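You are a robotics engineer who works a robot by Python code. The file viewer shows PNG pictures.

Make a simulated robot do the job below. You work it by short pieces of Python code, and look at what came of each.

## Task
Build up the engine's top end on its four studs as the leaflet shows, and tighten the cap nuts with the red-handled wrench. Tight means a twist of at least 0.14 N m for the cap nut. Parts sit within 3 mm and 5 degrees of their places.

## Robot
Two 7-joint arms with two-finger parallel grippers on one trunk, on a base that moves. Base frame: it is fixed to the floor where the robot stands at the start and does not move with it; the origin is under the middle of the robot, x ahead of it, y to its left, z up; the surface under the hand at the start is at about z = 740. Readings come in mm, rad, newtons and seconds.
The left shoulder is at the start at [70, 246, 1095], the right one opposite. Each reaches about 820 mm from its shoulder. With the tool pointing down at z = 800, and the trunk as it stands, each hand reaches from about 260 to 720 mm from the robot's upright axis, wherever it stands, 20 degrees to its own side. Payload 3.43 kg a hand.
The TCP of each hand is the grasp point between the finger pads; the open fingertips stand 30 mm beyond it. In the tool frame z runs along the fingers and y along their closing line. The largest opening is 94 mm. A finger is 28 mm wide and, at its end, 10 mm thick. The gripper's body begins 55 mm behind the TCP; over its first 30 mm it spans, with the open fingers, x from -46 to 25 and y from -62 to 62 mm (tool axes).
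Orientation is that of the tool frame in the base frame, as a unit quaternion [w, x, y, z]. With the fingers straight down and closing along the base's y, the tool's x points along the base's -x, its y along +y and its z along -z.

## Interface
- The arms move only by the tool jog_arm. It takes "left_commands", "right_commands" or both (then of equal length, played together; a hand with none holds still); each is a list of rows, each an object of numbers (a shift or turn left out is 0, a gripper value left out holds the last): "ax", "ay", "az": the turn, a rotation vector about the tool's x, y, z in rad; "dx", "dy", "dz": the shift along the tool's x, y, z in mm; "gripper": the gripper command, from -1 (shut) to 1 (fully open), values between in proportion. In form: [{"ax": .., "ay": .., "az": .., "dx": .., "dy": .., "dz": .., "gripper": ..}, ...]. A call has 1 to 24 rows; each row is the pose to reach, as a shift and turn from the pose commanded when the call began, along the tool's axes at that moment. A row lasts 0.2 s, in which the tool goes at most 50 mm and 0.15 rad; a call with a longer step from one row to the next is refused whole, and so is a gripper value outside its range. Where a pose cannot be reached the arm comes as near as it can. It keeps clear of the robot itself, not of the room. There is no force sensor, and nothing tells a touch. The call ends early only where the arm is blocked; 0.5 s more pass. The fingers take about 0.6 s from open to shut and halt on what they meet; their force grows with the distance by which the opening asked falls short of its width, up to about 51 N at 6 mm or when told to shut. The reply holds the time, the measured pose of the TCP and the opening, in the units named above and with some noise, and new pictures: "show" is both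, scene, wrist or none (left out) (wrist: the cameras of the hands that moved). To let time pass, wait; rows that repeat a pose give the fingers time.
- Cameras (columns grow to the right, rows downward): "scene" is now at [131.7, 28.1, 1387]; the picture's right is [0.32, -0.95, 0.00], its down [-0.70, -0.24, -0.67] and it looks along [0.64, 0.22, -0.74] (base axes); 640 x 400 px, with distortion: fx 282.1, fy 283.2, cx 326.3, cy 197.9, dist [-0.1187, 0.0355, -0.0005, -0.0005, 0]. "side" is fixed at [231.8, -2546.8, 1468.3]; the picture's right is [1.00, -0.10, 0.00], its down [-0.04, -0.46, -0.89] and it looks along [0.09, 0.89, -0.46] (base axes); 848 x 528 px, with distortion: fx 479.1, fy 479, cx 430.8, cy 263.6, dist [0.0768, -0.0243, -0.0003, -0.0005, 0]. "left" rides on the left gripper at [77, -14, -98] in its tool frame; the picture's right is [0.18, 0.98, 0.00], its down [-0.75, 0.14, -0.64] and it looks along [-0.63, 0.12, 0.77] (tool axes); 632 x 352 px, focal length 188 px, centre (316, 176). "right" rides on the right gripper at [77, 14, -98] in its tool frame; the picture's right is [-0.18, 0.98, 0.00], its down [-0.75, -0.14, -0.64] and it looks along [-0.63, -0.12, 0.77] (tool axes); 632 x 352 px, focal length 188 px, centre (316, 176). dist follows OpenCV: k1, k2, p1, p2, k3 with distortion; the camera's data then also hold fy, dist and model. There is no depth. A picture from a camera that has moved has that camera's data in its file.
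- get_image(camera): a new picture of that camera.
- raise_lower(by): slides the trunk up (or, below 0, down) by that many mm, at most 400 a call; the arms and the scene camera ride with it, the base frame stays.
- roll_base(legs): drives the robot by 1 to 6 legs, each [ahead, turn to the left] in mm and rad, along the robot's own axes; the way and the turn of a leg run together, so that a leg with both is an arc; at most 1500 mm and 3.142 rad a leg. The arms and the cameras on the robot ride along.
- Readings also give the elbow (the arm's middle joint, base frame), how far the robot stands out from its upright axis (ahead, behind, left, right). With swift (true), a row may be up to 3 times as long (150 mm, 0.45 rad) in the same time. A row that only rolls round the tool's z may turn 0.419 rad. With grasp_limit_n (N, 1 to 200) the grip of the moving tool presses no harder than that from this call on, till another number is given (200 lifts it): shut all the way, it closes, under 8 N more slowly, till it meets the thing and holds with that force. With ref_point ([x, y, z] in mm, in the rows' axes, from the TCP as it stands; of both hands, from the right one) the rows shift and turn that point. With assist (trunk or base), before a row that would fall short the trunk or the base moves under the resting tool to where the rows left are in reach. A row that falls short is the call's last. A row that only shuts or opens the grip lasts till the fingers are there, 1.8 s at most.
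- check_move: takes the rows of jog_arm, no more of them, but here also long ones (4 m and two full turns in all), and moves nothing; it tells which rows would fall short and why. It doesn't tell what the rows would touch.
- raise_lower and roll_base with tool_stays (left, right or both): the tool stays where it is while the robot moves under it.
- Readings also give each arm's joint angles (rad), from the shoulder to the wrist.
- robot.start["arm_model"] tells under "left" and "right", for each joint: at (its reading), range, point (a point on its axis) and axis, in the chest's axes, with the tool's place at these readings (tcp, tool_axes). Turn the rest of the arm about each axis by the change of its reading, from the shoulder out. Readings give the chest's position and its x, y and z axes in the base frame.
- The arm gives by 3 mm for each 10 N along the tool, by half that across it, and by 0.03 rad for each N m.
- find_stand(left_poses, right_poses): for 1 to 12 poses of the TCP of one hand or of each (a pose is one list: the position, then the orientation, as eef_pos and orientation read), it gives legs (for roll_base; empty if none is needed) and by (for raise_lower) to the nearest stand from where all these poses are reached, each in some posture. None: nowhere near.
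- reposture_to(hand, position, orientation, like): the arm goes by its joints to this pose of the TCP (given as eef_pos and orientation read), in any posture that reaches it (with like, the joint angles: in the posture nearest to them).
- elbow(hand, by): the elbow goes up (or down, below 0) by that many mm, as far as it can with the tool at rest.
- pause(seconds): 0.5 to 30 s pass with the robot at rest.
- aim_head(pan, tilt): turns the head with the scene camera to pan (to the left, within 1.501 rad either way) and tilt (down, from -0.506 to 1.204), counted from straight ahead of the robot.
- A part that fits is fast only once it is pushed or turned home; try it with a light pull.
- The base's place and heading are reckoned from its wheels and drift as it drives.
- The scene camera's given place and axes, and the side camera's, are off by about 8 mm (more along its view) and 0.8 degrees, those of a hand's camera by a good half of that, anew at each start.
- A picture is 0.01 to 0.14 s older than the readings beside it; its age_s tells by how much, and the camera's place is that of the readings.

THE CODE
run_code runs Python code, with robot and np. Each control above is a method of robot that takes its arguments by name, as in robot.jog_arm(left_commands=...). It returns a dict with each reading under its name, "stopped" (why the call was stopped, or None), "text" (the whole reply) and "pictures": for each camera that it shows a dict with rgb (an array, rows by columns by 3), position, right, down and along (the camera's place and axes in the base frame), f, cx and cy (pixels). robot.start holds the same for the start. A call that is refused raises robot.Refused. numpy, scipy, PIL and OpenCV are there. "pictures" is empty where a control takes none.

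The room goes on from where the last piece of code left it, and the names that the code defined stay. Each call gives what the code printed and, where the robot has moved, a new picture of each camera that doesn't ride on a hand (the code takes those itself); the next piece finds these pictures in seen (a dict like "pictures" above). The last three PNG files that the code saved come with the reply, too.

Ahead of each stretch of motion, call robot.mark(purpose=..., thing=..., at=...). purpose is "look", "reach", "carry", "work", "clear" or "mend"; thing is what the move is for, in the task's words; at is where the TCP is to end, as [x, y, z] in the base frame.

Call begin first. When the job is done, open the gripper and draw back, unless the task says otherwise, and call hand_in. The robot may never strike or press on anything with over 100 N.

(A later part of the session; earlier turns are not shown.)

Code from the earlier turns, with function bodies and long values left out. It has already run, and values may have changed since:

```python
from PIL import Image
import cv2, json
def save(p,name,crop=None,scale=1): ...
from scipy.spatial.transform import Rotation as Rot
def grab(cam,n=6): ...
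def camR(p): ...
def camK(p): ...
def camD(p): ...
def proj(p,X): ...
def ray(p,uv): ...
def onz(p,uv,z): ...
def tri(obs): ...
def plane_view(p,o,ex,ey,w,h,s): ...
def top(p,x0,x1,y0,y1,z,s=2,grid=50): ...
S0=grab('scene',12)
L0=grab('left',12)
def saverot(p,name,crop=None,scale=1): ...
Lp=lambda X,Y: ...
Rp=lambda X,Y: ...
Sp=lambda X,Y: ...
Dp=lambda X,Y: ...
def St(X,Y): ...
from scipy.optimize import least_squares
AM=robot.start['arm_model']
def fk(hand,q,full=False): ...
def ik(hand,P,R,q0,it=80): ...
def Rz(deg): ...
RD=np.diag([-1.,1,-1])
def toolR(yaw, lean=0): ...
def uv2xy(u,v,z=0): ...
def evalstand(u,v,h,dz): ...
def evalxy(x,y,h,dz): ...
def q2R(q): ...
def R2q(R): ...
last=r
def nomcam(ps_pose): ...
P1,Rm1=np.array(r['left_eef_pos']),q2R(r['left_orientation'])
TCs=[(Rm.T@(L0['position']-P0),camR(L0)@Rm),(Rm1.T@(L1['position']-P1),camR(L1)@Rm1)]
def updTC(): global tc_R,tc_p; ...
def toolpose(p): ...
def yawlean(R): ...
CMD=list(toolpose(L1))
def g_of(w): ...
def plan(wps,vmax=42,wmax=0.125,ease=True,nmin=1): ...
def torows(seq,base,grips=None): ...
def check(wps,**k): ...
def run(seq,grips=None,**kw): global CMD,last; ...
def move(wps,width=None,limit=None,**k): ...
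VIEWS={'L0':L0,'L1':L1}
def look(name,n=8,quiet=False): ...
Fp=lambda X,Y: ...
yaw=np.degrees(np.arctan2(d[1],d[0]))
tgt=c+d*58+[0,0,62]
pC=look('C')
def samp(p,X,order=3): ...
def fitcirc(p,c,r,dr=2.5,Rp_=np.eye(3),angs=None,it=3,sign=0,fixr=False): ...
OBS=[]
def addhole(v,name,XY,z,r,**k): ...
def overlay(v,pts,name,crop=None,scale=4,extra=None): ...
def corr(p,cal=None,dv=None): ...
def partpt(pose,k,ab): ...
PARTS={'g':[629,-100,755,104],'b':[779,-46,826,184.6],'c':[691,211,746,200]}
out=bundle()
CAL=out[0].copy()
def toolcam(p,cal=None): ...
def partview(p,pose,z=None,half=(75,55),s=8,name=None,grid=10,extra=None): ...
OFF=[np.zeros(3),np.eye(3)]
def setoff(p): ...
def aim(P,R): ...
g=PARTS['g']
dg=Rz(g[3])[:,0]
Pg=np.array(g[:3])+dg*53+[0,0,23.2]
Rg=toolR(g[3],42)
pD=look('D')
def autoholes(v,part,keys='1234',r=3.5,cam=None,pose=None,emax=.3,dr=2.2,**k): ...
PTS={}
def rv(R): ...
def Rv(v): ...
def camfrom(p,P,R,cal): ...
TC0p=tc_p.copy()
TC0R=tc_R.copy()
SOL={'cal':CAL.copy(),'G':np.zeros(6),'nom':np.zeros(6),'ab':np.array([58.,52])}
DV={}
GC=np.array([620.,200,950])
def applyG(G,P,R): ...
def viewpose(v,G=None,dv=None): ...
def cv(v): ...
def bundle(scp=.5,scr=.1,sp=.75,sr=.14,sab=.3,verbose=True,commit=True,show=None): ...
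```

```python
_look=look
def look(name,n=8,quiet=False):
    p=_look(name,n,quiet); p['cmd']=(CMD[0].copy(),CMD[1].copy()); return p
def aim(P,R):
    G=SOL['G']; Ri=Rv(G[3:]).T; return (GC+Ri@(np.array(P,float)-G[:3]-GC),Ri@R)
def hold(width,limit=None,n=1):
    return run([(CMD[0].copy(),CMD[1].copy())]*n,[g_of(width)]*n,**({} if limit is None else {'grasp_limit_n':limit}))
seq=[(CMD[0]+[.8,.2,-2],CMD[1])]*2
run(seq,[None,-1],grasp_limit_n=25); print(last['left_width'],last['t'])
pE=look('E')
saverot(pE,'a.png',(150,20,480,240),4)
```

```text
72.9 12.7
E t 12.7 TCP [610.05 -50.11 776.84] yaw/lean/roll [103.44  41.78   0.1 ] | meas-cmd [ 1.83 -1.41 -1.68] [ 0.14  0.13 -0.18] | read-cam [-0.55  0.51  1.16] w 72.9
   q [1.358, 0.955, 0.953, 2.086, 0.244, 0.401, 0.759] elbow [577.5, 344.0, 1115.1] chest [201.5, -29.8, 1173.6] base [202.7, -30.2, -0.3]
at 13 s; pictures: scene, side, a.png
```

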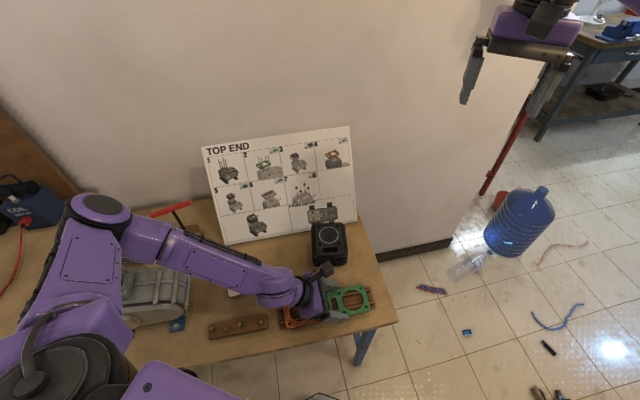

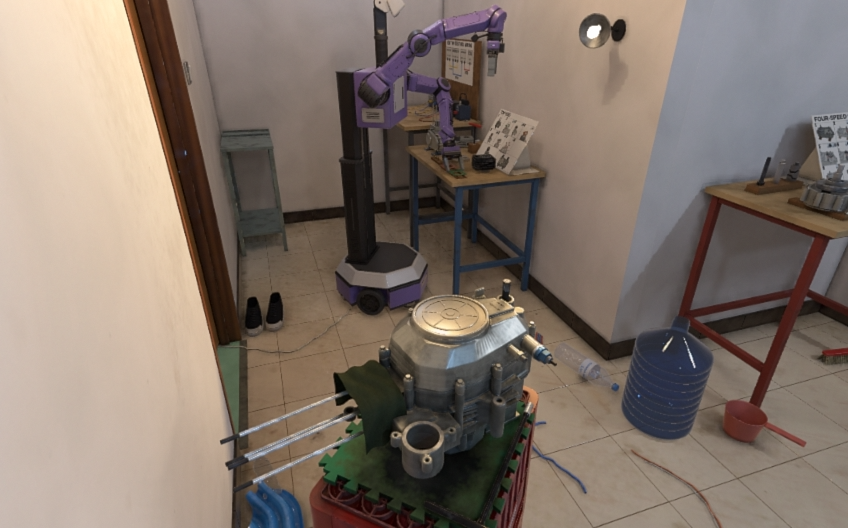

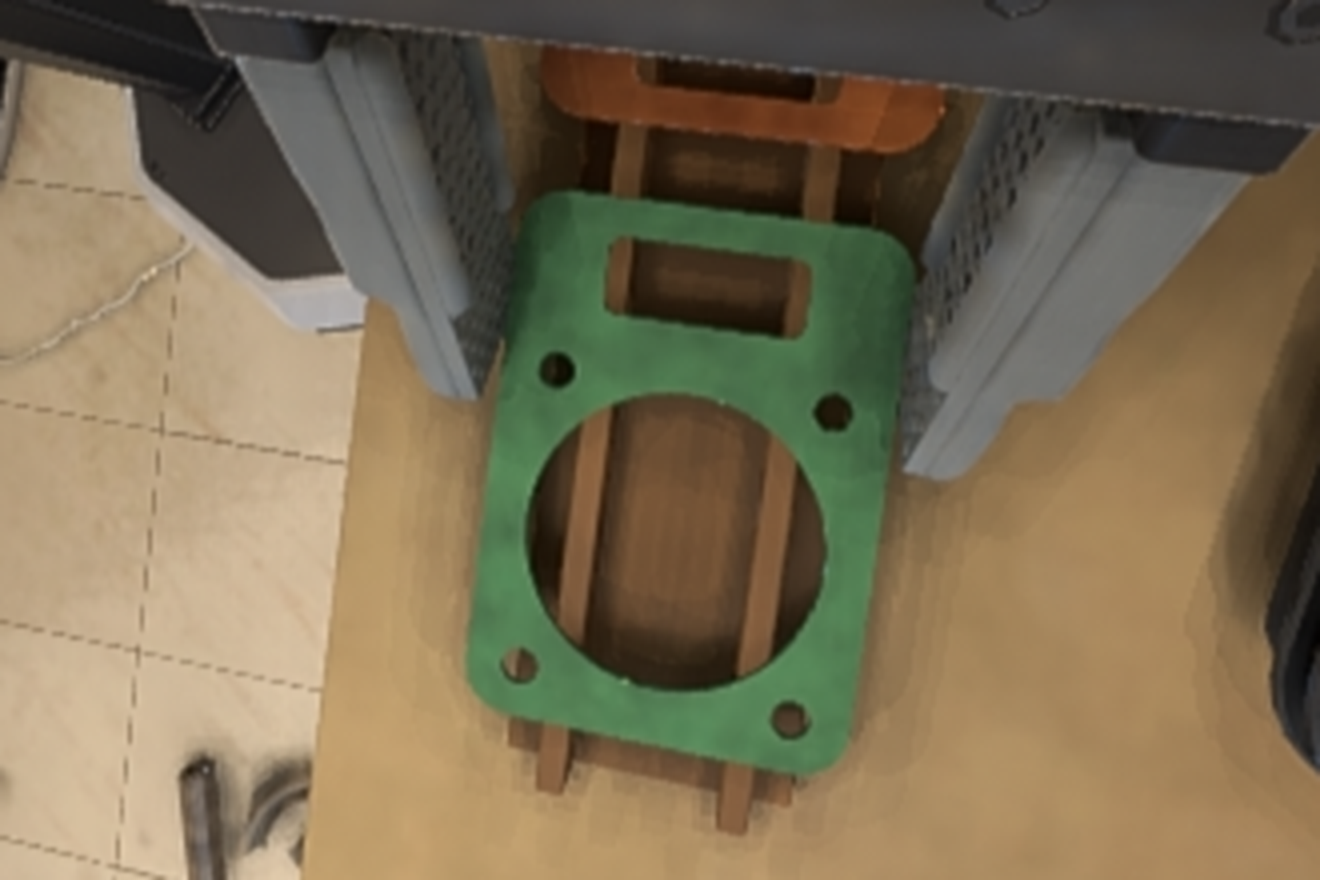

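```python
# stud tips from L0 with the calibrated camera (before the base rolled)
l0=camfrom(L0,np.array([456.4,396.7,1097.1]),RD,SOL['cal'])
def pnp4(cam,uvs,keys,x0):
    s=least_squares(lambda x:(proj(cam,[partpt(x,k,[58,52]) for k in keys])-np.array(uvs)).ravel(),x0); return s.x,s.fun
print(pnp4(l0,[Lp(567,95),Lp(582,210),Lp(255,225),Lp(285,66)],'1234',[570,450,1045,104]))
print(tri([(l0,Lp(255,222)),(S0,Sp(58,213))]),tri([(l0,Lp(355,648)),(S0,Sp(197,580))]))
ENG=np.array([566,450,1042,104.])
de=Rz(ENG[3])[:,0]; le=Rz(ENG[3])[:,1]
ims=[]
for (a,b,h) in [(-10,-95,60),(0,-60,90),(30,-30,70),(0,0,40)]:
    P=ENG[:3]+de*(53+a)+le*b+[0,0,21+h]; cam=camfrom(pE,P,toolR(104,42),SOL['cal'])
    ex=[proj(cam,[partpt(ENG,k,[58,52]),partpt(ENG,k,[58,52])-[0,0,145]]) for k in '1234']
    ims.append(overlay('E',[e[0] for e in ex],None,(120,0,450,240),2,ex))
Image.fromarray(np.vstack([np.hstack(ims[:2]),np.hstack(ims[2:])])).save('a.png')
Rg=toolR(104,42)
print(check([(CMD[0]+[0,0,110],Rg),([640,150,1060],Rg),(ENG[:3]+de*43-le*95+[0,0,85],Rg),(ENG[:3]+de*53+[0,0,60],Rg),(ENG[:3]+de*53+[0,0,-125],Rg)]))
```

```text
(array([ 588.63,  461.52, 1026.1 ,  101.86]), array([ 0.24,  4.29,  1.63, -2.29, -0.88, -1.01, -1.1 , -0.54]))
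(array([ 543.91,  478.58, 1039.45]), [array([ 0.2, -0.8]), array([ 0.1, -0.4])]) (array([546.39, 481.5 , 895.22]), [array([ 0. , -0.1]), array([ 0., -0.])])
every row is in reach
at 13 s; pictures: scene, side, a.png
```

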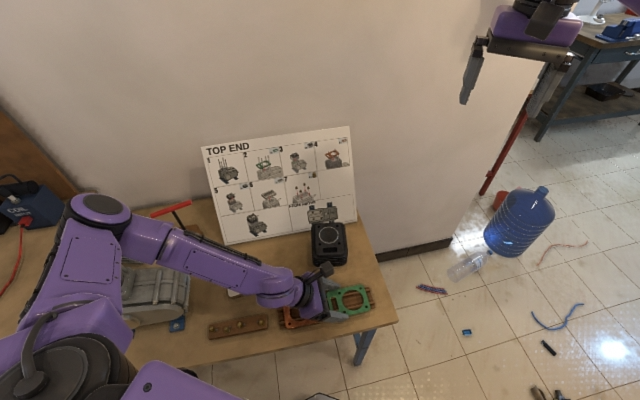

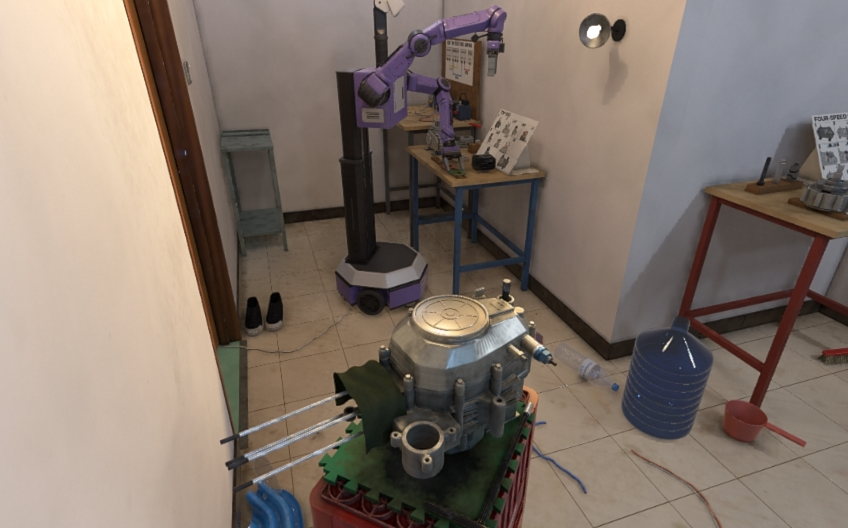

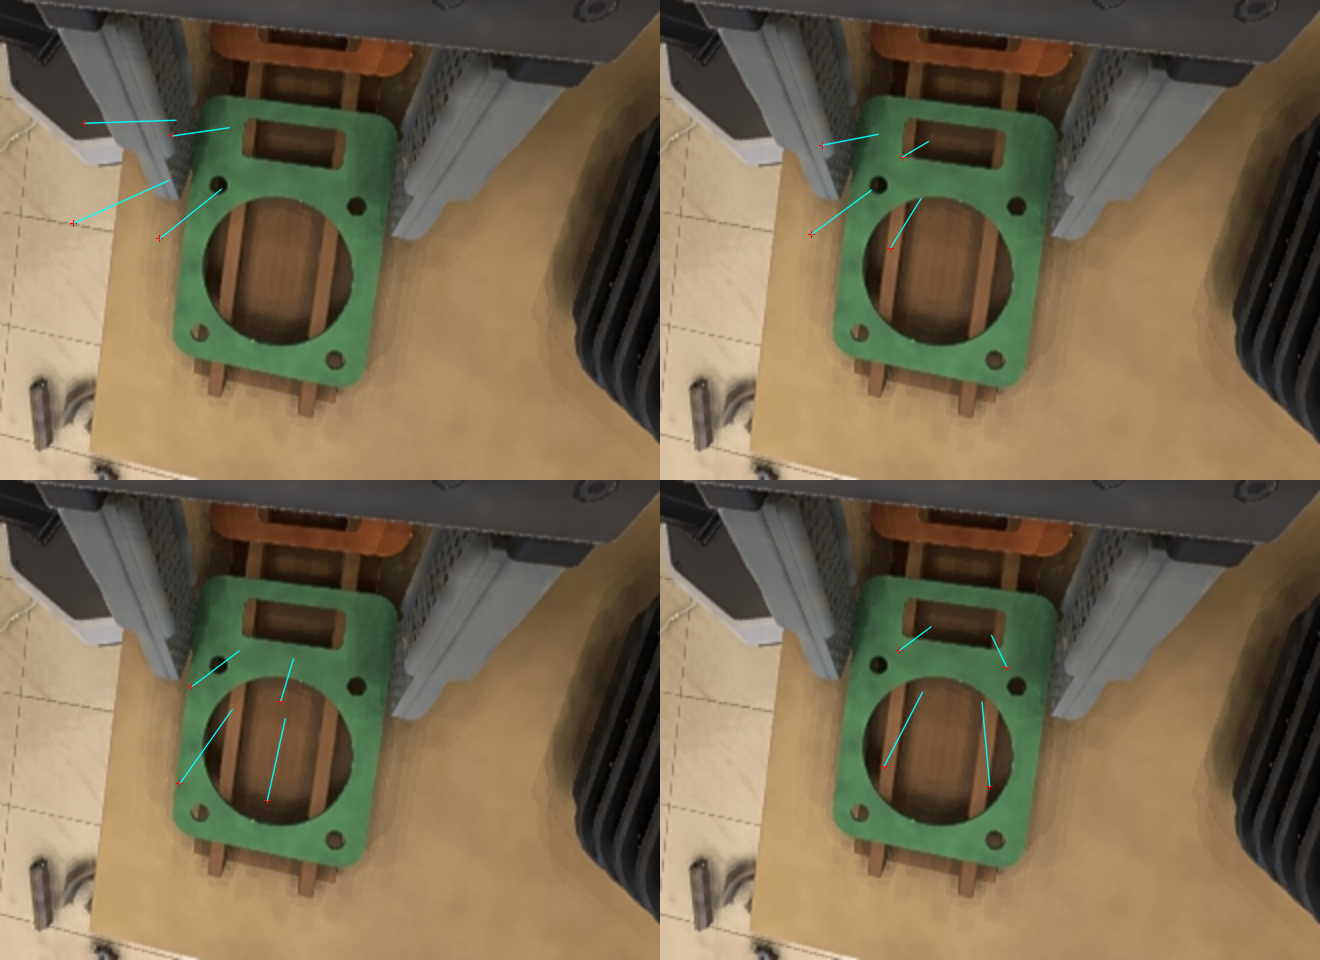

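```python
ENG=np.array([574,456,1041,104.]); de=Rz(ENG[3])[:,0]; le=Rz(ENG[3])[:,1]
robot.mark(purpose='carry',thing='green base gasket',at=(ENG[:3]+de*53+[0,0,-124]).tolist())
move([(CMD[0]+[0,0,70],CMD[1]),([625,20,1010],Rg),([650,200,1105],Rg)],vmax=40)
pF=look('F')
saverot(pF,'a.png',None,2.2)
```

```text
F t 15.8 TCP [ 650.08  199.84 1104.19] yaw/lean/roll [103.83  41.99  -0.25] | meas-cmd [ 0.08 -0.16 -0.81] [ 0.07 -0.24 -0.17] | read-cam [ 0.32 -0.44  0.01] w 72.9
   q [2.52, 2.073, 1.086, 2.272, 1.363, 1.873, -1.21] elbow [364.4, 456.8, 1073.4] chest [201.5, -29.7, 1173.2] base [202.7, -30.2, -0.3]
at 16 s; pictures: scene, side, a.png
```

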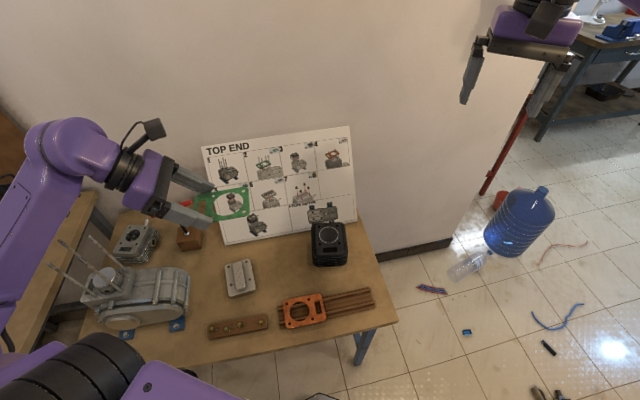

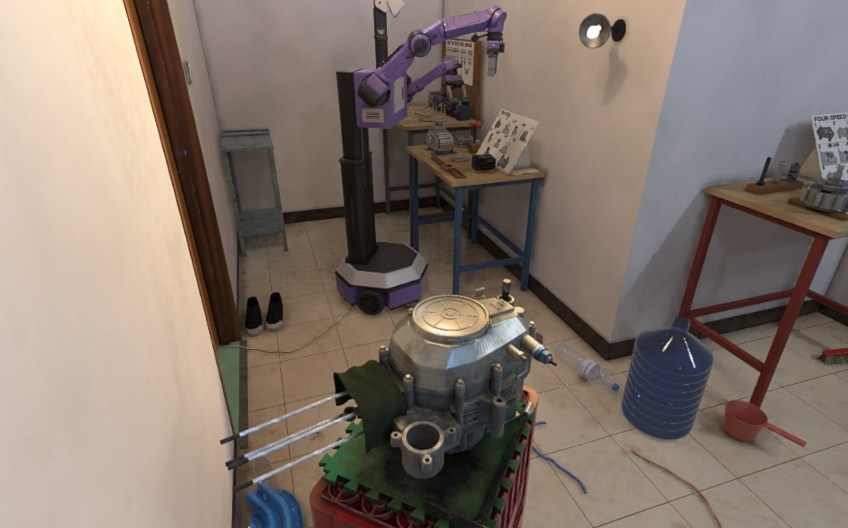

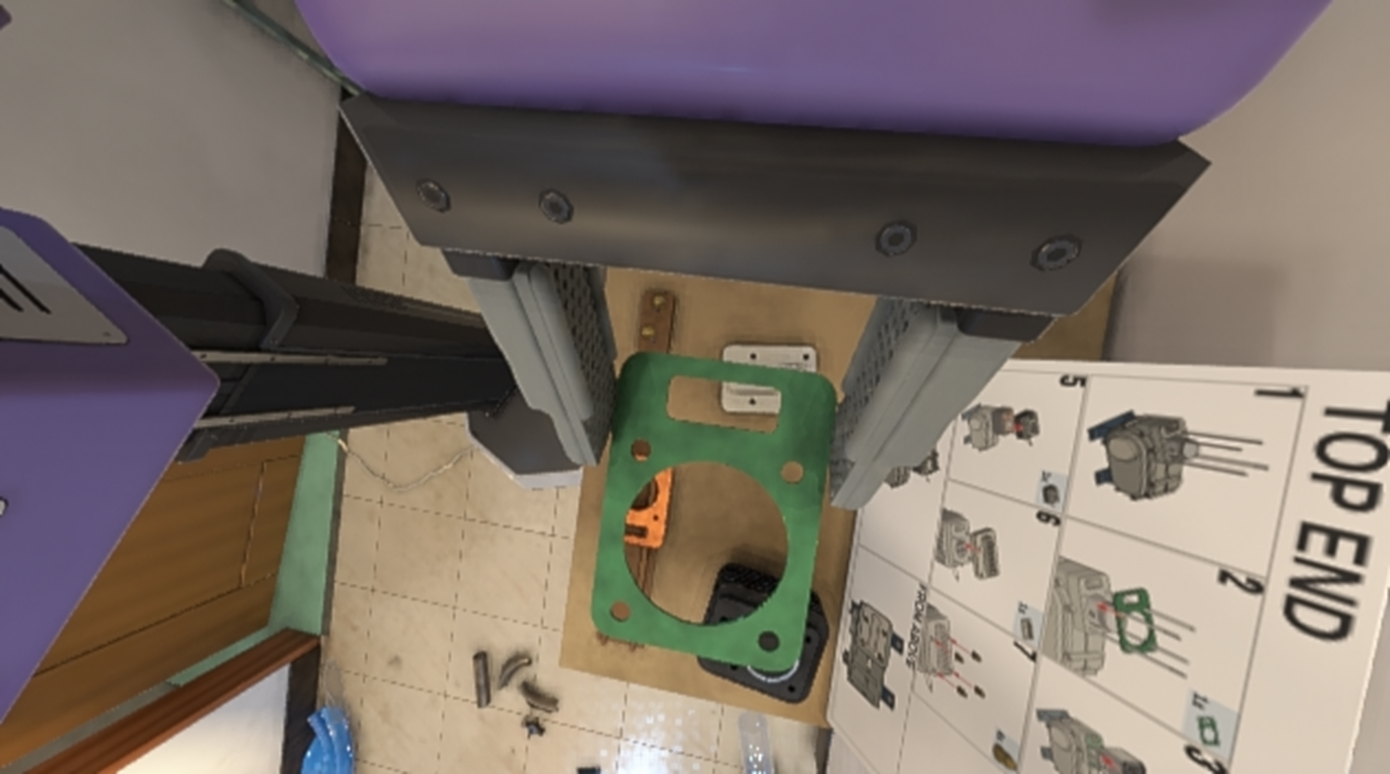

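```python
W2=ENG[:3]+de*78-le*100+[0,0,21+50]; W3=ENG[:3]+de*53+[0,0,21+30]; W4=ENG[:3]+de*53+[0,0,-124]
print(check([(W2,Rg),(W3,Rg),(W4,Rg)]))
def chest():
    return np.array(last['chest position']),np.array(last['chest axes']).T
def swivel(P,R,qs,n=60):
    # all postures along the self-motion, from a seed
    C,Rc=chest(); P=Rc.T@(np.array(P)-C); R=Rc.T@R; rg=np.array(AM['left']['range'])
    def fix(q):
        for k in range(30):
            p,r_,pts,ax=fk('left',q,True); e=np.r_[(P-p)/300,Rot.from_matrix(R@r_.T).as_rotvec()]
            J=np.vstack([np.cross(ax,p-pts).T/300,ax.T]); dq=J.T@np.linalg.solve(J@J.T+1e-4*np.eye(6),e); q=q+dq*min(1,.3/max(1e-9,abs(dq).max()))
            if np.linalg.norm(e)<1e-4: break
        return q,J,pts,np.linalg.norm(e)
    q0_,J,pts,e=fix(np.array(qs,float)); outp=[]
    for sg in (1,-1):
        q=q0_.copy(); prev=None; seg=[]
        for i in range(n):
            q,J,pts,e=fix(q); nv=np.linalg.svd(J)[2][-1]
            nv=nv*sg if prev is None else nv*np.sign(nv@prev); prev=nv
            m=np.min(np.minimum(q-rg[:,0],rg[:,1]-q))
            if m<-.05 and i>0 or e>1e-2: break
            seg.append((q.copy(),C+Rc@pts[3],m)); q=q+nv*.3
        outp=seg[::-1] if sg==1 else outp+seg[1:]
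    return outp
q=last['left_joint angles']
for nm,W in (('now',CMD[0]),('W2',W2),('W3',W3),('W4',W4)):
    o=swivel(W,Rg,q); print(nm)
    for a in o[::2]: print('   ',a[0],a[1],'%.2f'%a[2])
    if o: q=o[len(o)//2][0]
```

```text
every row is in reach
now
    [ 3.01  2.28  0.79  2.27  0.93  2.32 -1.37] [ 407.58  409.16 1000.03] -0.04
    [ 2.71  2.13  0.96  2.27  1.24  2.01 -1.24] [ 378.47  443.74 1045.44] 0.24
    [ 2.32  2.03  1.24  2.27  1.48  1.76 -1.19] [ 354.82  465.02 1095.26] 0.24
    [ 1.9   2.    1.56  2.27  1.67  1.58 -1.19] [ 337.71  474.39 1142.72] 0.24
    [ 1.47  2.03  1.89  2.27  1.87  1.41 -1.23] [ 324.42  474.91 1192.41] 0.24
    [ 1.07  2.13  2.17  2.27  2.12  1.24 -1.32] [ 314.33  463.99 1251.63] 0.24
    [ 0.73  2.3   2.36  2.27  2.45  1.09 -1.52] [ 311.05  434.73 1319.65] 0.20
    [ 0.47  2.51  2.45  2.27  2.83  1.03 -1.81] [ 318.76  386.12 1382.43] 0.04
W2
    [ 1.95  1.87  1.67  1.02  0.74  2.83 -2.88] [ 374.7   473.47 1155.23] 0.03
    [ 1.6   1.88  1.83  1.02  1.1   2.6  -2.73] [ 365.49  474.91 1178.59] 0.26
    [ 1.2   1.93  1.98  1.02  1.46  2.41 -2.66] [ 359.72  472.86 1211.46] 0.34
    [ 0.79  2.01  2.07  1.02  1.84  2.24 -2.68] [ 363.57  463.96 1252.94] 0.33
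    [ 0.39  2.11  2.07  1.02  2.23  2.15 -2.8 ] [ 384.43  445.13 1296.23] 0.21
    [ 0.01  2.22  1.99  1.02  2.61  2.15 -3.01] [ 424.44  417.41 1327.17] -0.01
W3
    [ 0.23  2.5   1.74  1.55  2.71  1.87 -3.  ] [ 356.27  385.9  1383.25] -0.00
    [ 0.63  2.44  1.78  1.55  2.37  1.87 -2.73] [ 293.09  418.55 1340.17] 0.13
    [ 1.03  2.38  1.78  1.55  2.    1.99 -2.54] [ 254.68  443.64 1275.06] 0.19
    [ 1.42  2.32  1.76  1.55  1.62  2.21 -2.46] [ 244.06  457.66 1204.42] 0.25
    [ 1.77  2.28  1.71  1.55  1.23  2.49 -2.51] [ 254.42  461.36 1144.23] 0.28
    [ 2.02  2.26  1.66  1.55  0.83  2.8  -2.69] [ 271.78  459.29 1104.83] 0.07
W4
    [ 2.54  2.5   1.27  1.5   0.27  2.85 -3.  ] [289.16 406.74 991.96] -0.00
    [ 2.38  2.46  1.25  1.5   0.67  2.53 -2.74] [ 271.81  420.54 1016.87] 0.11
    [ 2.14  2.39  1.22  1.5   1.08  2.23 -2.56] [ 254.77  438.93 1060.09] 0.17
    [ 1.83  2.31  1.22  1.5   1.49  1.94 -2.48] [ 250.04  456.04 1118.66] 0.25
    [ 1.46  2.23  1.27  1.5   1.88  1.71 -2.51] [ 265.23  465.88 1181.85] 0.33
    [ 1.05  2.17  1.36  1.5   2.24  1.55 -2.63] [ 298.78  465.82 1236.92] 0.37
    [ 0.62  2.13  1.5   1.5   2.59  1.47 -2.81] [ 344.32  456.83 1277.1 ] 0.20
    [ 0.18  2.13  1.65  1.5   2.9   1.48 -3.02] [ 397.29  440.42 1300.79] -0.04
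at 16 s; pictures: scene, side
```

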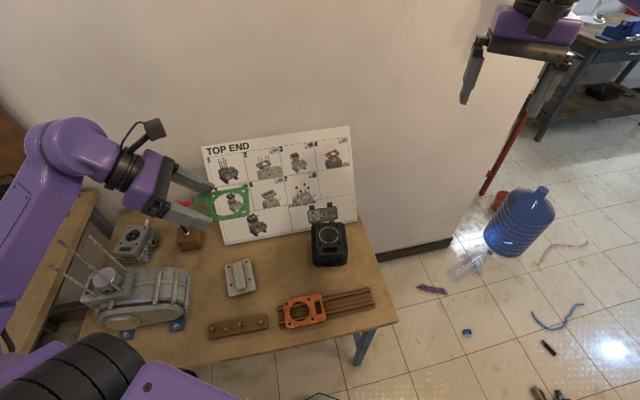

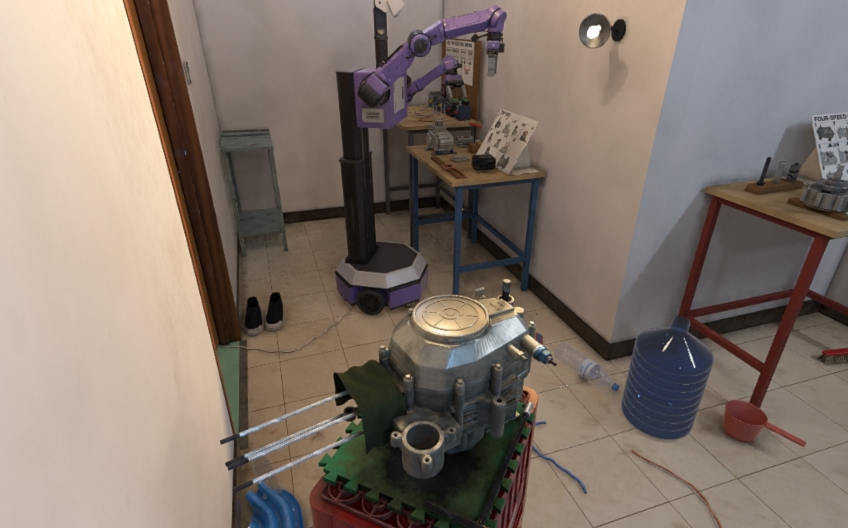

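```python
move([aim(W2,Rg)],vmax=40)
pG=look('G')
saverot(pG,'a.png',None,2.2)
cam=cv('G'); ex=[proj(cam,[partpt(ENG,k,[58,52]),partpt(ENG,k,[58,52])-[0,0,145]]) for k in '1234']
overlay('G',[e[0] for e in ex],'b.png',(330,60,500,190),8);
```

```text
G t 18.4 TCP [ 653.68  556.14 1111.19] yaw/lean/roll [103.89  42.04  -0.27] | meas-cmd [ 3.37 -0.3  -0.82] [ 0.07 -0.31 -0.14] | read-cam [-0.98  0.46  1.01] w 72.9
   q [1.703, 1.873, 1.78, 1.016, 1.012, 2.649, -2.756] elbow [366.3, 474.6, 1173.2] chest [201.7, -29.7, 1173.9] base [202.7, -30.2, -0.3]
at 18 s; pictures: scene, side, a.png, b.png
```

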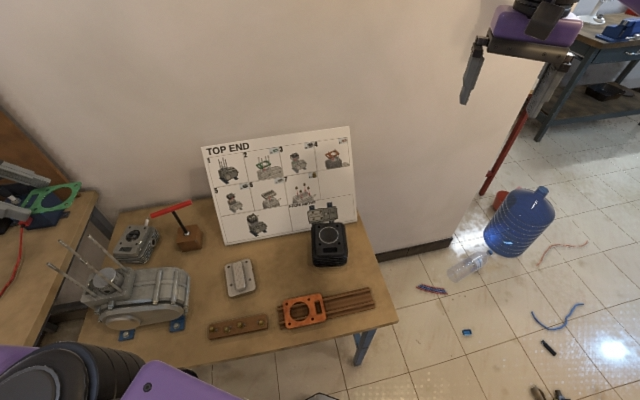

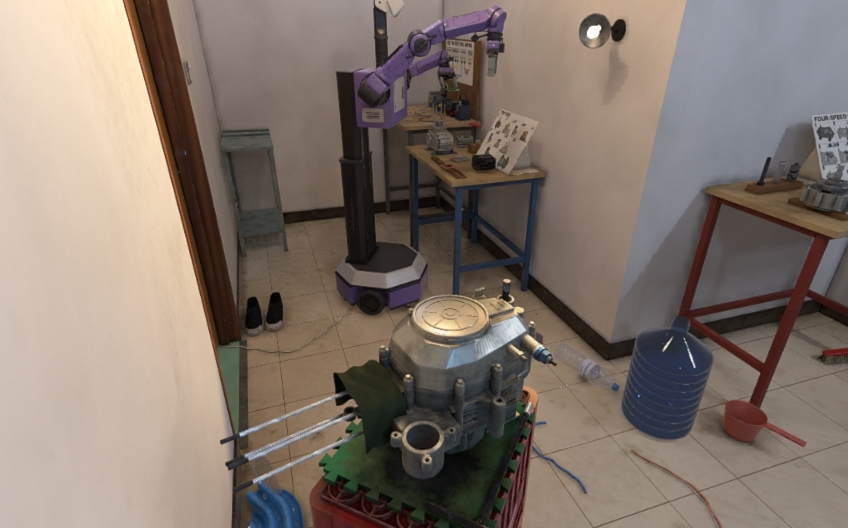

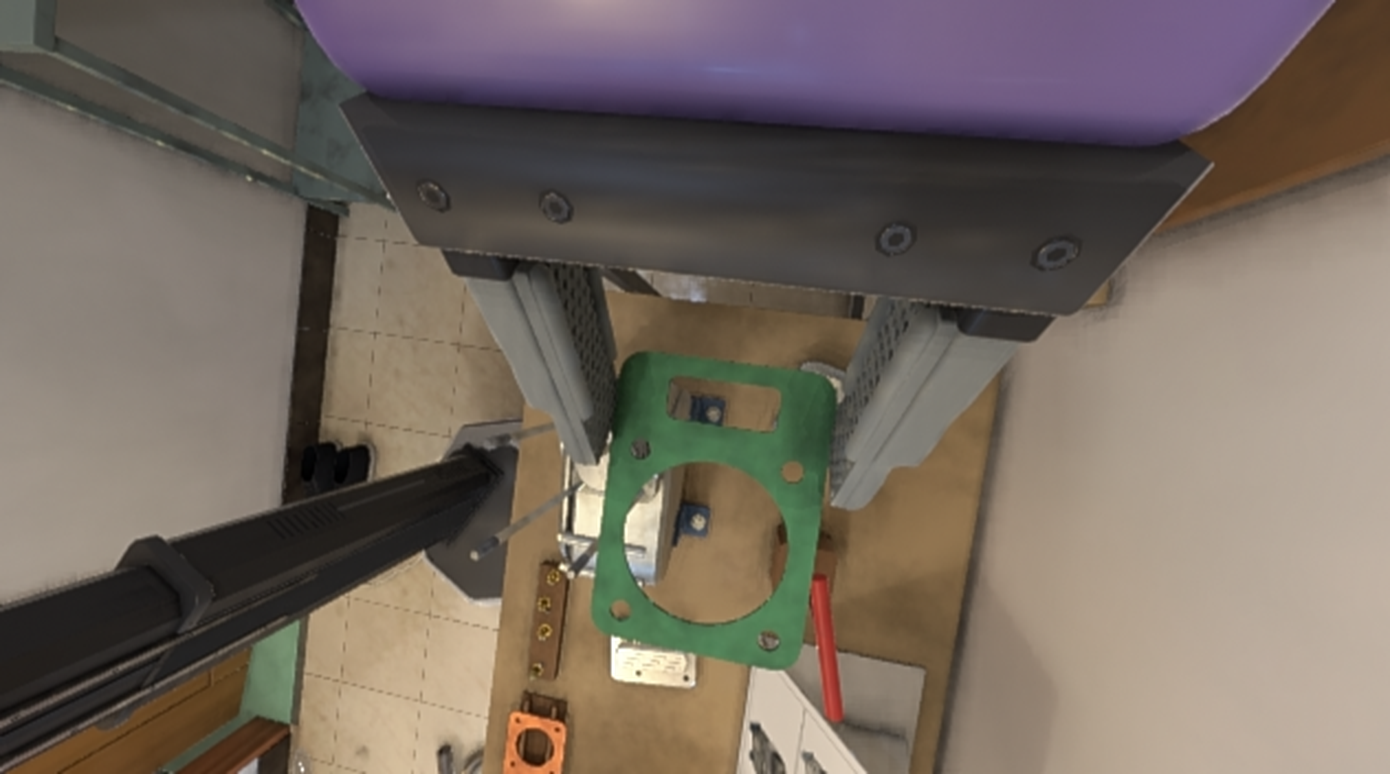

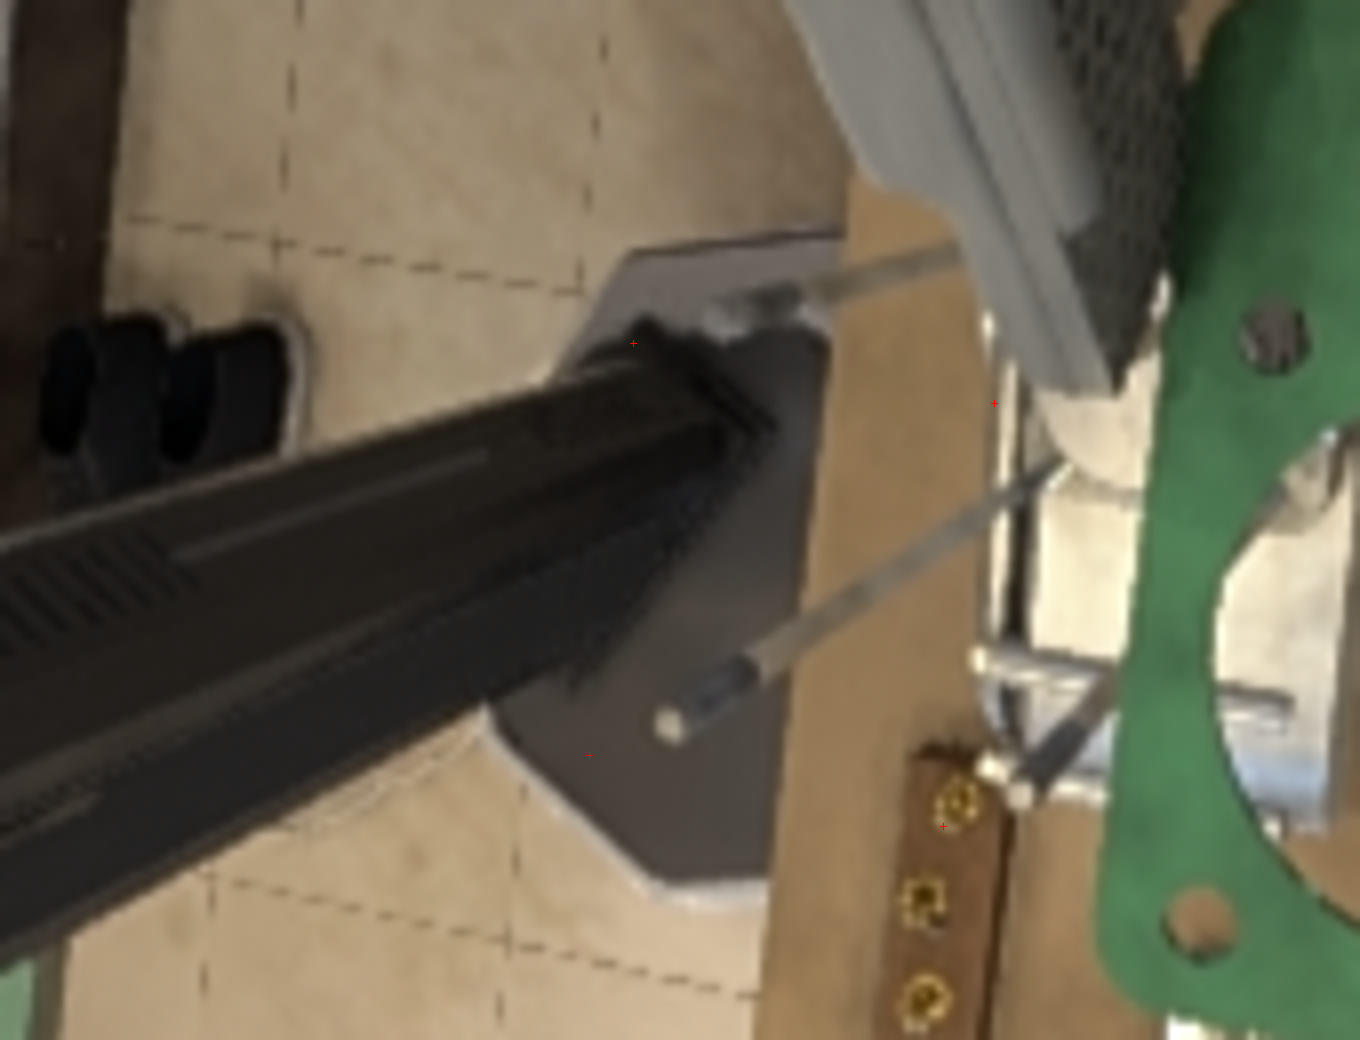

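```python
def Op(crop,scale): return lambda X,Y:(crop[2]-(X+.5)/scale-.5,crop[3]-(Y+.5)/scale-.5)
o=Op((330,60,500,190),8)
uvs=[o(1020,791),o(671,723),o(718,319)]
x,f=pnp4(cv('G'),uvs,'123',ENG); print(x,f)
ims=[]
for k,uv in zip('123',uvs):
    c,r_,e=fitcirc(cv('G'),onz(cv('G'),[uv],x[2])[0],2.1,dr=1.3,sign=-1); print(k,c,r_,e,proj(cv('G'),c)[0]-uv)
def circ(c,r,R=np.eye(3),n=40):
    t=np.linspace(0,2*np.pi,n); return np.array(c)+np.stack([np.cos(t),np.sin(t),0*t],1)@R.T*r
def studzoom(v,pose,keys,name,half=14,scale=16,cam=None,extra=None):
    cam=cam or cv(v); ims=[]
    for k in keys:
        c=partpt(pose,k,[58,52]); uv=np.round(proj(cam,c)[0]).astype(int); crop=(uv[0]-half,uv[1]-half,uv[0]+half,uv[1]+half)
        ex=[proj(cam,circ(c,2.1)),proj(cam,circ(c-[0,0,1],3)),proj(cam,circ(c-[0,0,16],3))]+(extra or [])
        ims.append(np.vstack([overlay(v,[],None,crop,scale),overlay(v,[],None,crop,scale,ex)]))
    Image.fromarray(np.hstack(ims)).save(name)
studzoom('G',x,'123','a.png')
# gasket in the hand: use a level frame hung on the tool
def inhand(v,pose0,Rlev,keys='1234',bore=None,r=3.5,**k):
    # pose0: part pose in a frame where TCP=0 and tool=Rlev
    cam=camfrom(VIEWS[v],np.zeros(3),Rlev,SOL['cal']); pose=np.array(pose0,float)
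    for it in range(2):
        uv=[];ks=[]
        for kk in keys+('b' if bore else ''):
            c,r_,e=fitcirc(cam,partpt(pose,kk,[58,52]),bore if kk=='b' else r,dr=2.0,**k)
            if it: print('  ',kk,c,'r %.2f e %.2f'%(r_,e))
            if e<.45: uv.append(proj(cam,c)[0]); ks.append(kk)
        pose,f=pnp4(cam,uv,ks,pose)
    print(v,'in hand',pose,'res',f); return pose
R42=toolR(0,42)
HG=inhand('E',[-52,0,-21,0],R42,bore=28.4)
HG=inhand('F',HG,R42,bore=28.4); HG=inhand('G',HG,R42,bore=28.4)
```

```text
[ 580.88  461.23 1035.05  103.84] [-0.03 -0.11 -0.08  0.14  0.1  -0.03]
1 [ 613.17  438.76 1035.05] 1.9069477754434008 0.15577974548449772 [ 0.06 -0.58]
2 [ 562.31  426.3  1035.05] 2.0422374455860317 0.16463223229091678 [ 0.29 -0.21]
3 [ 549.22  482.55 1035.05] 2.396239801464912 0.5194423455515584 [-0.12 -0.72]
   1 [-81.61 -26.   -20.38] r 3.58 e 0.22
   2 [-81.77  25.82 -20.38] r 3.51 e 0.38
   3 [-23.64  26.04 -20.38] r 3.45 e 0.08
   4 [-23.47 -25.84 -20.38] r 3.43 e 0.08
   b [-52.61   0.03 -20.38] r 28.32 e 0.11
E in hand [-52.62   0.01 -20.38   0.19] res [-0.12  0.08  0.11  0.1   0.1  -0.07 -0.06 -0.09 -0.02 -0.02]
   1 [-81.2  -25.98 -20.32] r 3.54 e 0.06
   2 [-81.51  25.8  -20.32] r 3.60 e 0.45
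   3 [-23.13  25.98 -20.32] r 3.35 e 0.39
   4 [-22.95 -25.71 -20.32] r 3.42 e 0.11
   b [-52.16   0.   -20.32] r 28.17 e 0.27
F in hand [-52.15   0.02 -20.25   0.26] res [-0.21  0.11  0.11  0.26  0.27 -0.17 -0.19 -0.17  0.03 -0.03]
   1 [-81.42 -26.62 -21.84] r 2.90 e 0.48
   2 [-81.94  25.91 -21.84] r 3.66 e 0.30
   3 [-24.13  25.79 -21.84] r 3.07 e 0.36
   4 [-23.14 -25.99 -21.84] r 3.44 e 0.10
   b [-52.39   0.01 -21.84] r 28.25 e 0.37
G in hand [-52.57  -0.13 -21.78   0.45] res [-0.34  0.09  0.34  0.51  0.14 -0.3  -0.15 -0.29]
at 18 s; pictures: a.png
```

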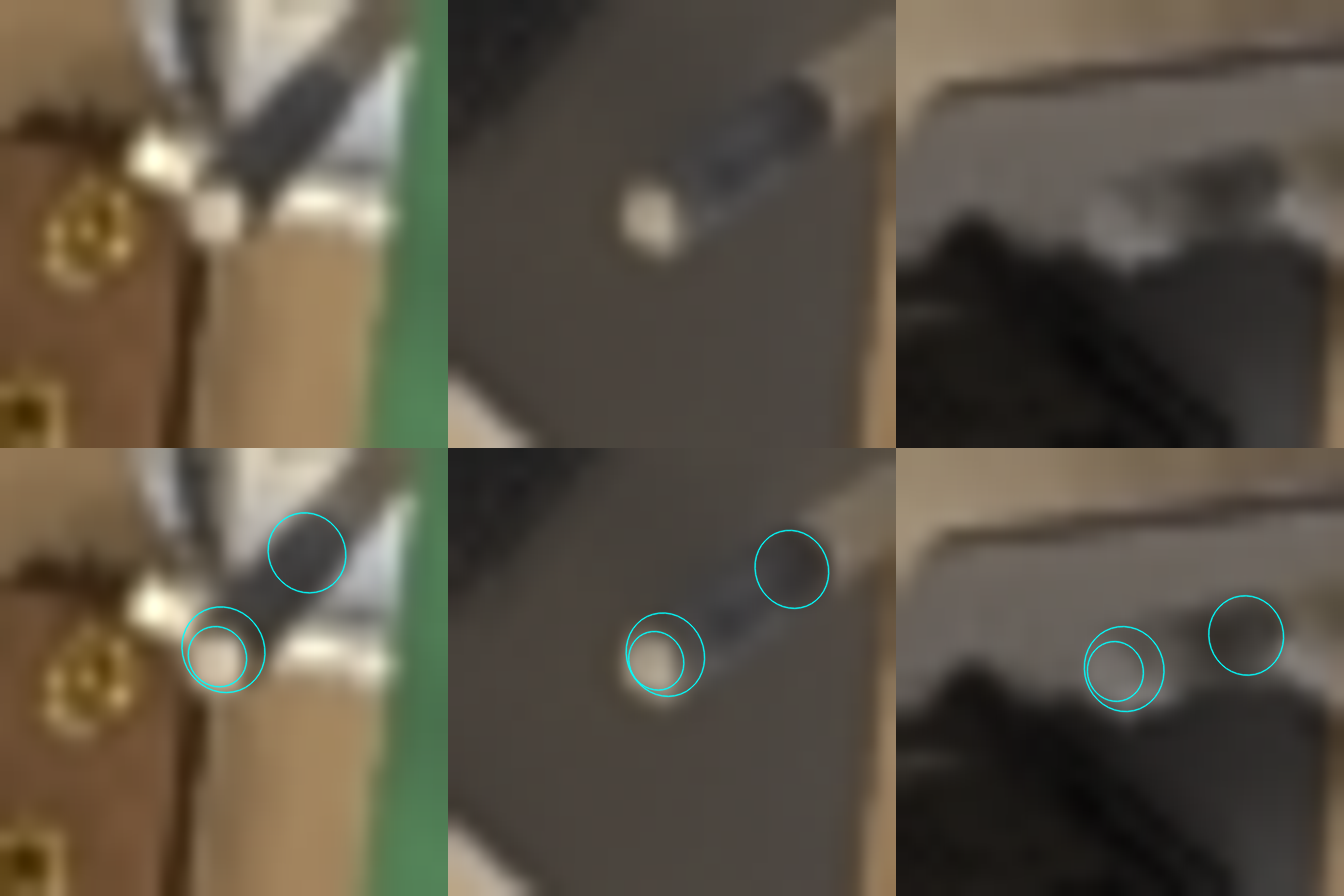

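```python
def setobs(v,name,uv,sig=.15):
    OBS[:]=[o for o in OBS if (o[0],o[1])!=(v,name)]; OBS.append((v,name,np.array(uv,float),sig))
PARTS['s']=x.copy()
setobs('G','s1',uvs[0]+np.array([.05,-.3]),.25); setobs('G','s2',uvs[1]+np.array([.25,-.2]),.2); setobs('G','s3',uvs[2]+np.array([-.1,-.3]),.5)
HG=np.array([-52.4,0,-20.4,.2])
def tcp_for(part,H,lean=0):
    # tool pose that puts a held part (pose H in the level hand frame) at pose 'part'
    yaw=part[3]-H[3]; return np.array(part[:3],float)-Rz(yaw)@H[:3],toolR(yaw,lean)
move([aim(*tcp_for(PARTS['s']+[0,0,42,0],HG,42))],vmax=30)
pH=look('H')
saverot(pH,'a.png',(210,20,420,220),5)
studzoom('H',PARTS['s'],'1234','b.png',scale=12)
```

```text
H t 19.9 TCP [ 570.09  512.54 1095.12] yaw/lean/roll [103.8   42.02  -0.15] | meas-cmd [ 3.39 -0.13 -2.43] [ 0.06 -0.19  0.13] | read-cam [-0.09  0.16  1.68] w 72.9
   q [1.782, 2.243, 1.71, 1.506, 1.187, 2.519, -2.534] elbow [265.4, 464.4, 1144.2] chest [201.7, -29.5, 1173.6] base [202.7, -30.2, -0.3]
at 20 s; pictures: scene, side, a.png, b.png
```

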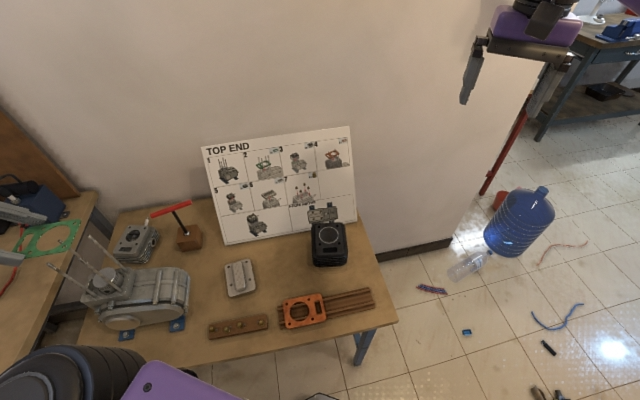

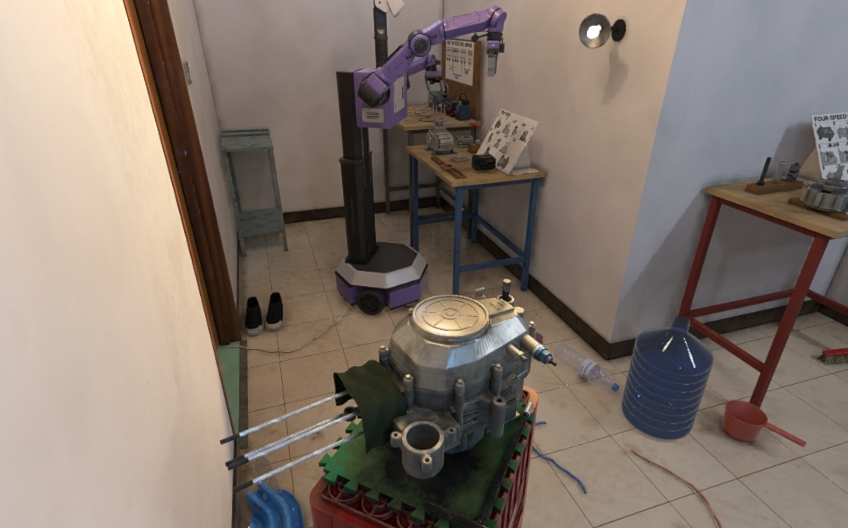

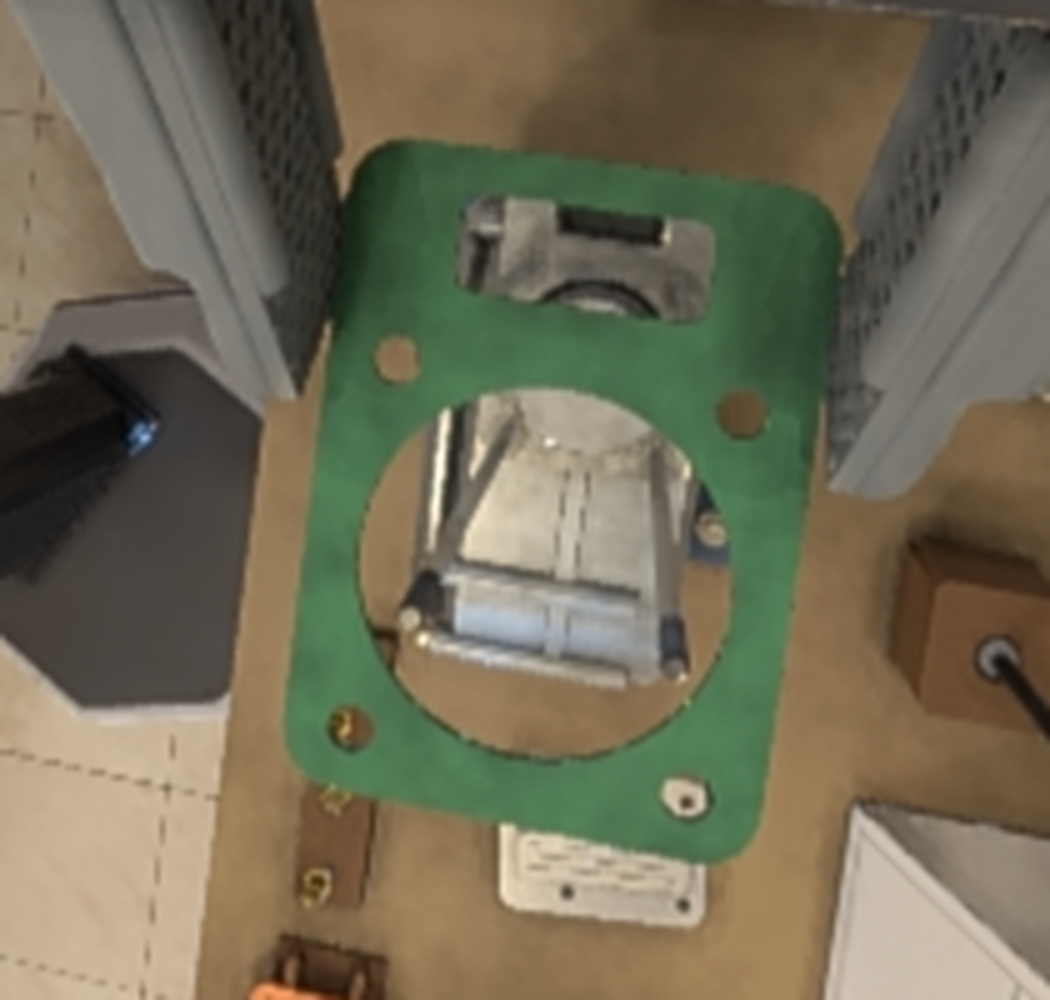

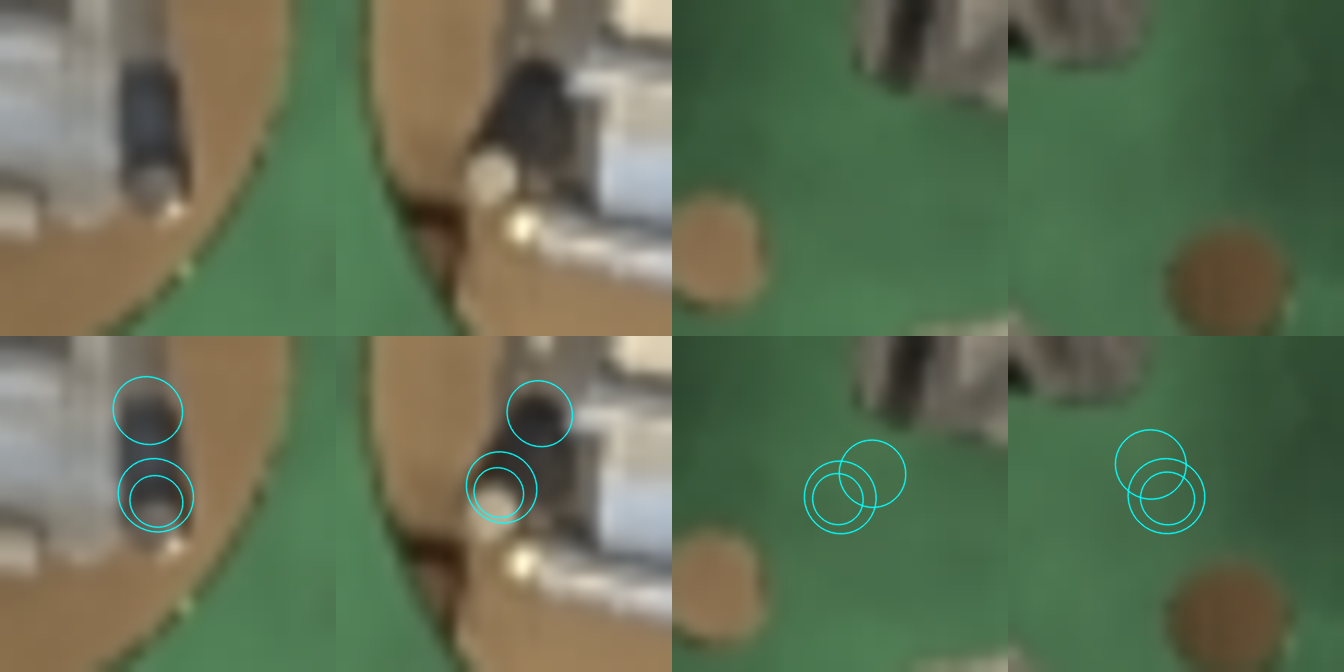

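```python
cam=cv('H')
def zoomuv(cam,pose,k,i,X,Y,half=14,scale=12):
    uv=np.round(proj(cam,partpt(pose,k,[58,52]))[0]).astype(int)
    return np.array(Op((uv[0]-half,uv[1]-half,uv[0]+half,uv[1]+half),scale)(X-i*2*half*scale,Y))
u1=zoomuv(cam,PARTS['s'],'1',0,155,186); u2=zoomuv(cam,PARTS['s'],'2',1,492,177)
for u in (u1,u2):
    c,r_,e=fitcirc(cam,onz(cam,[u],1035)[0],1.9,dr=1.1,sign=-1); print(c,r_,e,proj(cam,c)[0]-u)
setobs('H','s1',u1,.25); setobs('H','s2',u2,.2)
o5=Op((210,20,420,220),5)
for v,pts in (('H',[o5(567,892),o5(683,905)]),('G',[Fp(638,673),Fp(686,678)])):
    for k,u in zip('32',pts):
        c,r_,e=fitcirc(cv(v),onz(cv(v),[u],751.5)[0],3.3,dr=2.5,sign=1); print(v,k,c,r_,e,partpt(PARTS['c'],k,[58,52])); setobs(v,'c'+k,proj(cv(v),c)[0],.25)
s=bundle(scp=.7,show='FGH')
print(viewpose('H')[0],yawlean(viewpose('H')[1]))
studzoom('H',PARTS['s'],'12','b.png',scale=16)
```

```text
[ 613.93  436.78 1035.  ] 2.3521422045582243 0.21268097124719887 [ 0.06 -0.92]
[ 562.67  425.02 1035.  ] 2.0618657353247722 0.2359309093822269 [0.03 0.05]
H 3 [672.25 178.11 751.5 ] 3.1912664855316817 0.20072799881977588 [675.15 179.97 751.46]
H 2 [726.57 197.98 751.5 ] 3.173930429934536 0.12655848532685332 [729.57 200.03 751.46]
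G 3 [672.57 180.49 751.5 ] 2.9395136051275266 0.08627312394355251 [675.15 179.97 751.46]
G 2 [727.34 200.88 751.5 ] 3.09187029362748 0.2202633879179808 [729.57 200.03 751.46]
cost 42.0 n 172 cal [-3.22  8.32  6.74 -0.16  0.2  -0.2   0.07] +- [1.11 1.16 2.39 0.09 0.13 0.1  0.27] 
 G [ 1.8  -0.35 -0.47  0.05 -0.05 -0.08] nom [-0.16 -0.24  0.52 -0.03  0.03 -0.02] ab [57.96 52.02]
  b [778.06 -35.96 825.66 184.61] +- [0.95 0.7  2.39 0.16]
  c [692.44 214.2  751.46 200.42] +- [1.01 0.87 2.25 0.19]
  g [ 622.64 -100.67  757.14  103.83] +- [1.09 0.68 2.34 0.14]
  s [ 581.97  460.82 1036.28  104.11] +- [1.2  0.92 2.35 0.29]
  F [-1.11  0.15 -0.06  0.02 -0.06 -0.05] px/sig [] rd [-0.2 -0.2 -0.3] cam [-1.   0.4  0.2]
  G [ 0.41  0.04  0.15  0.   -0.09 -0.01] px/sig [0.4 0.5 1.1 0.2 0.7] rd [-0.2  0.7  0.2] cam [ 0.2  0.3 -0.3]
  H [ 0.45  0.62 -0.81  0.05 -0.05  0.14] px/sig [0.2 0.5 0.1 0.4] rd [ 0.8 -0.2  0.3] cam [ 0.4 -0.1 -0.9]
[ 569.25  512.87 1096.51] [103.73  41.97  -0.08]
at 20 s; pictures: b.png
```

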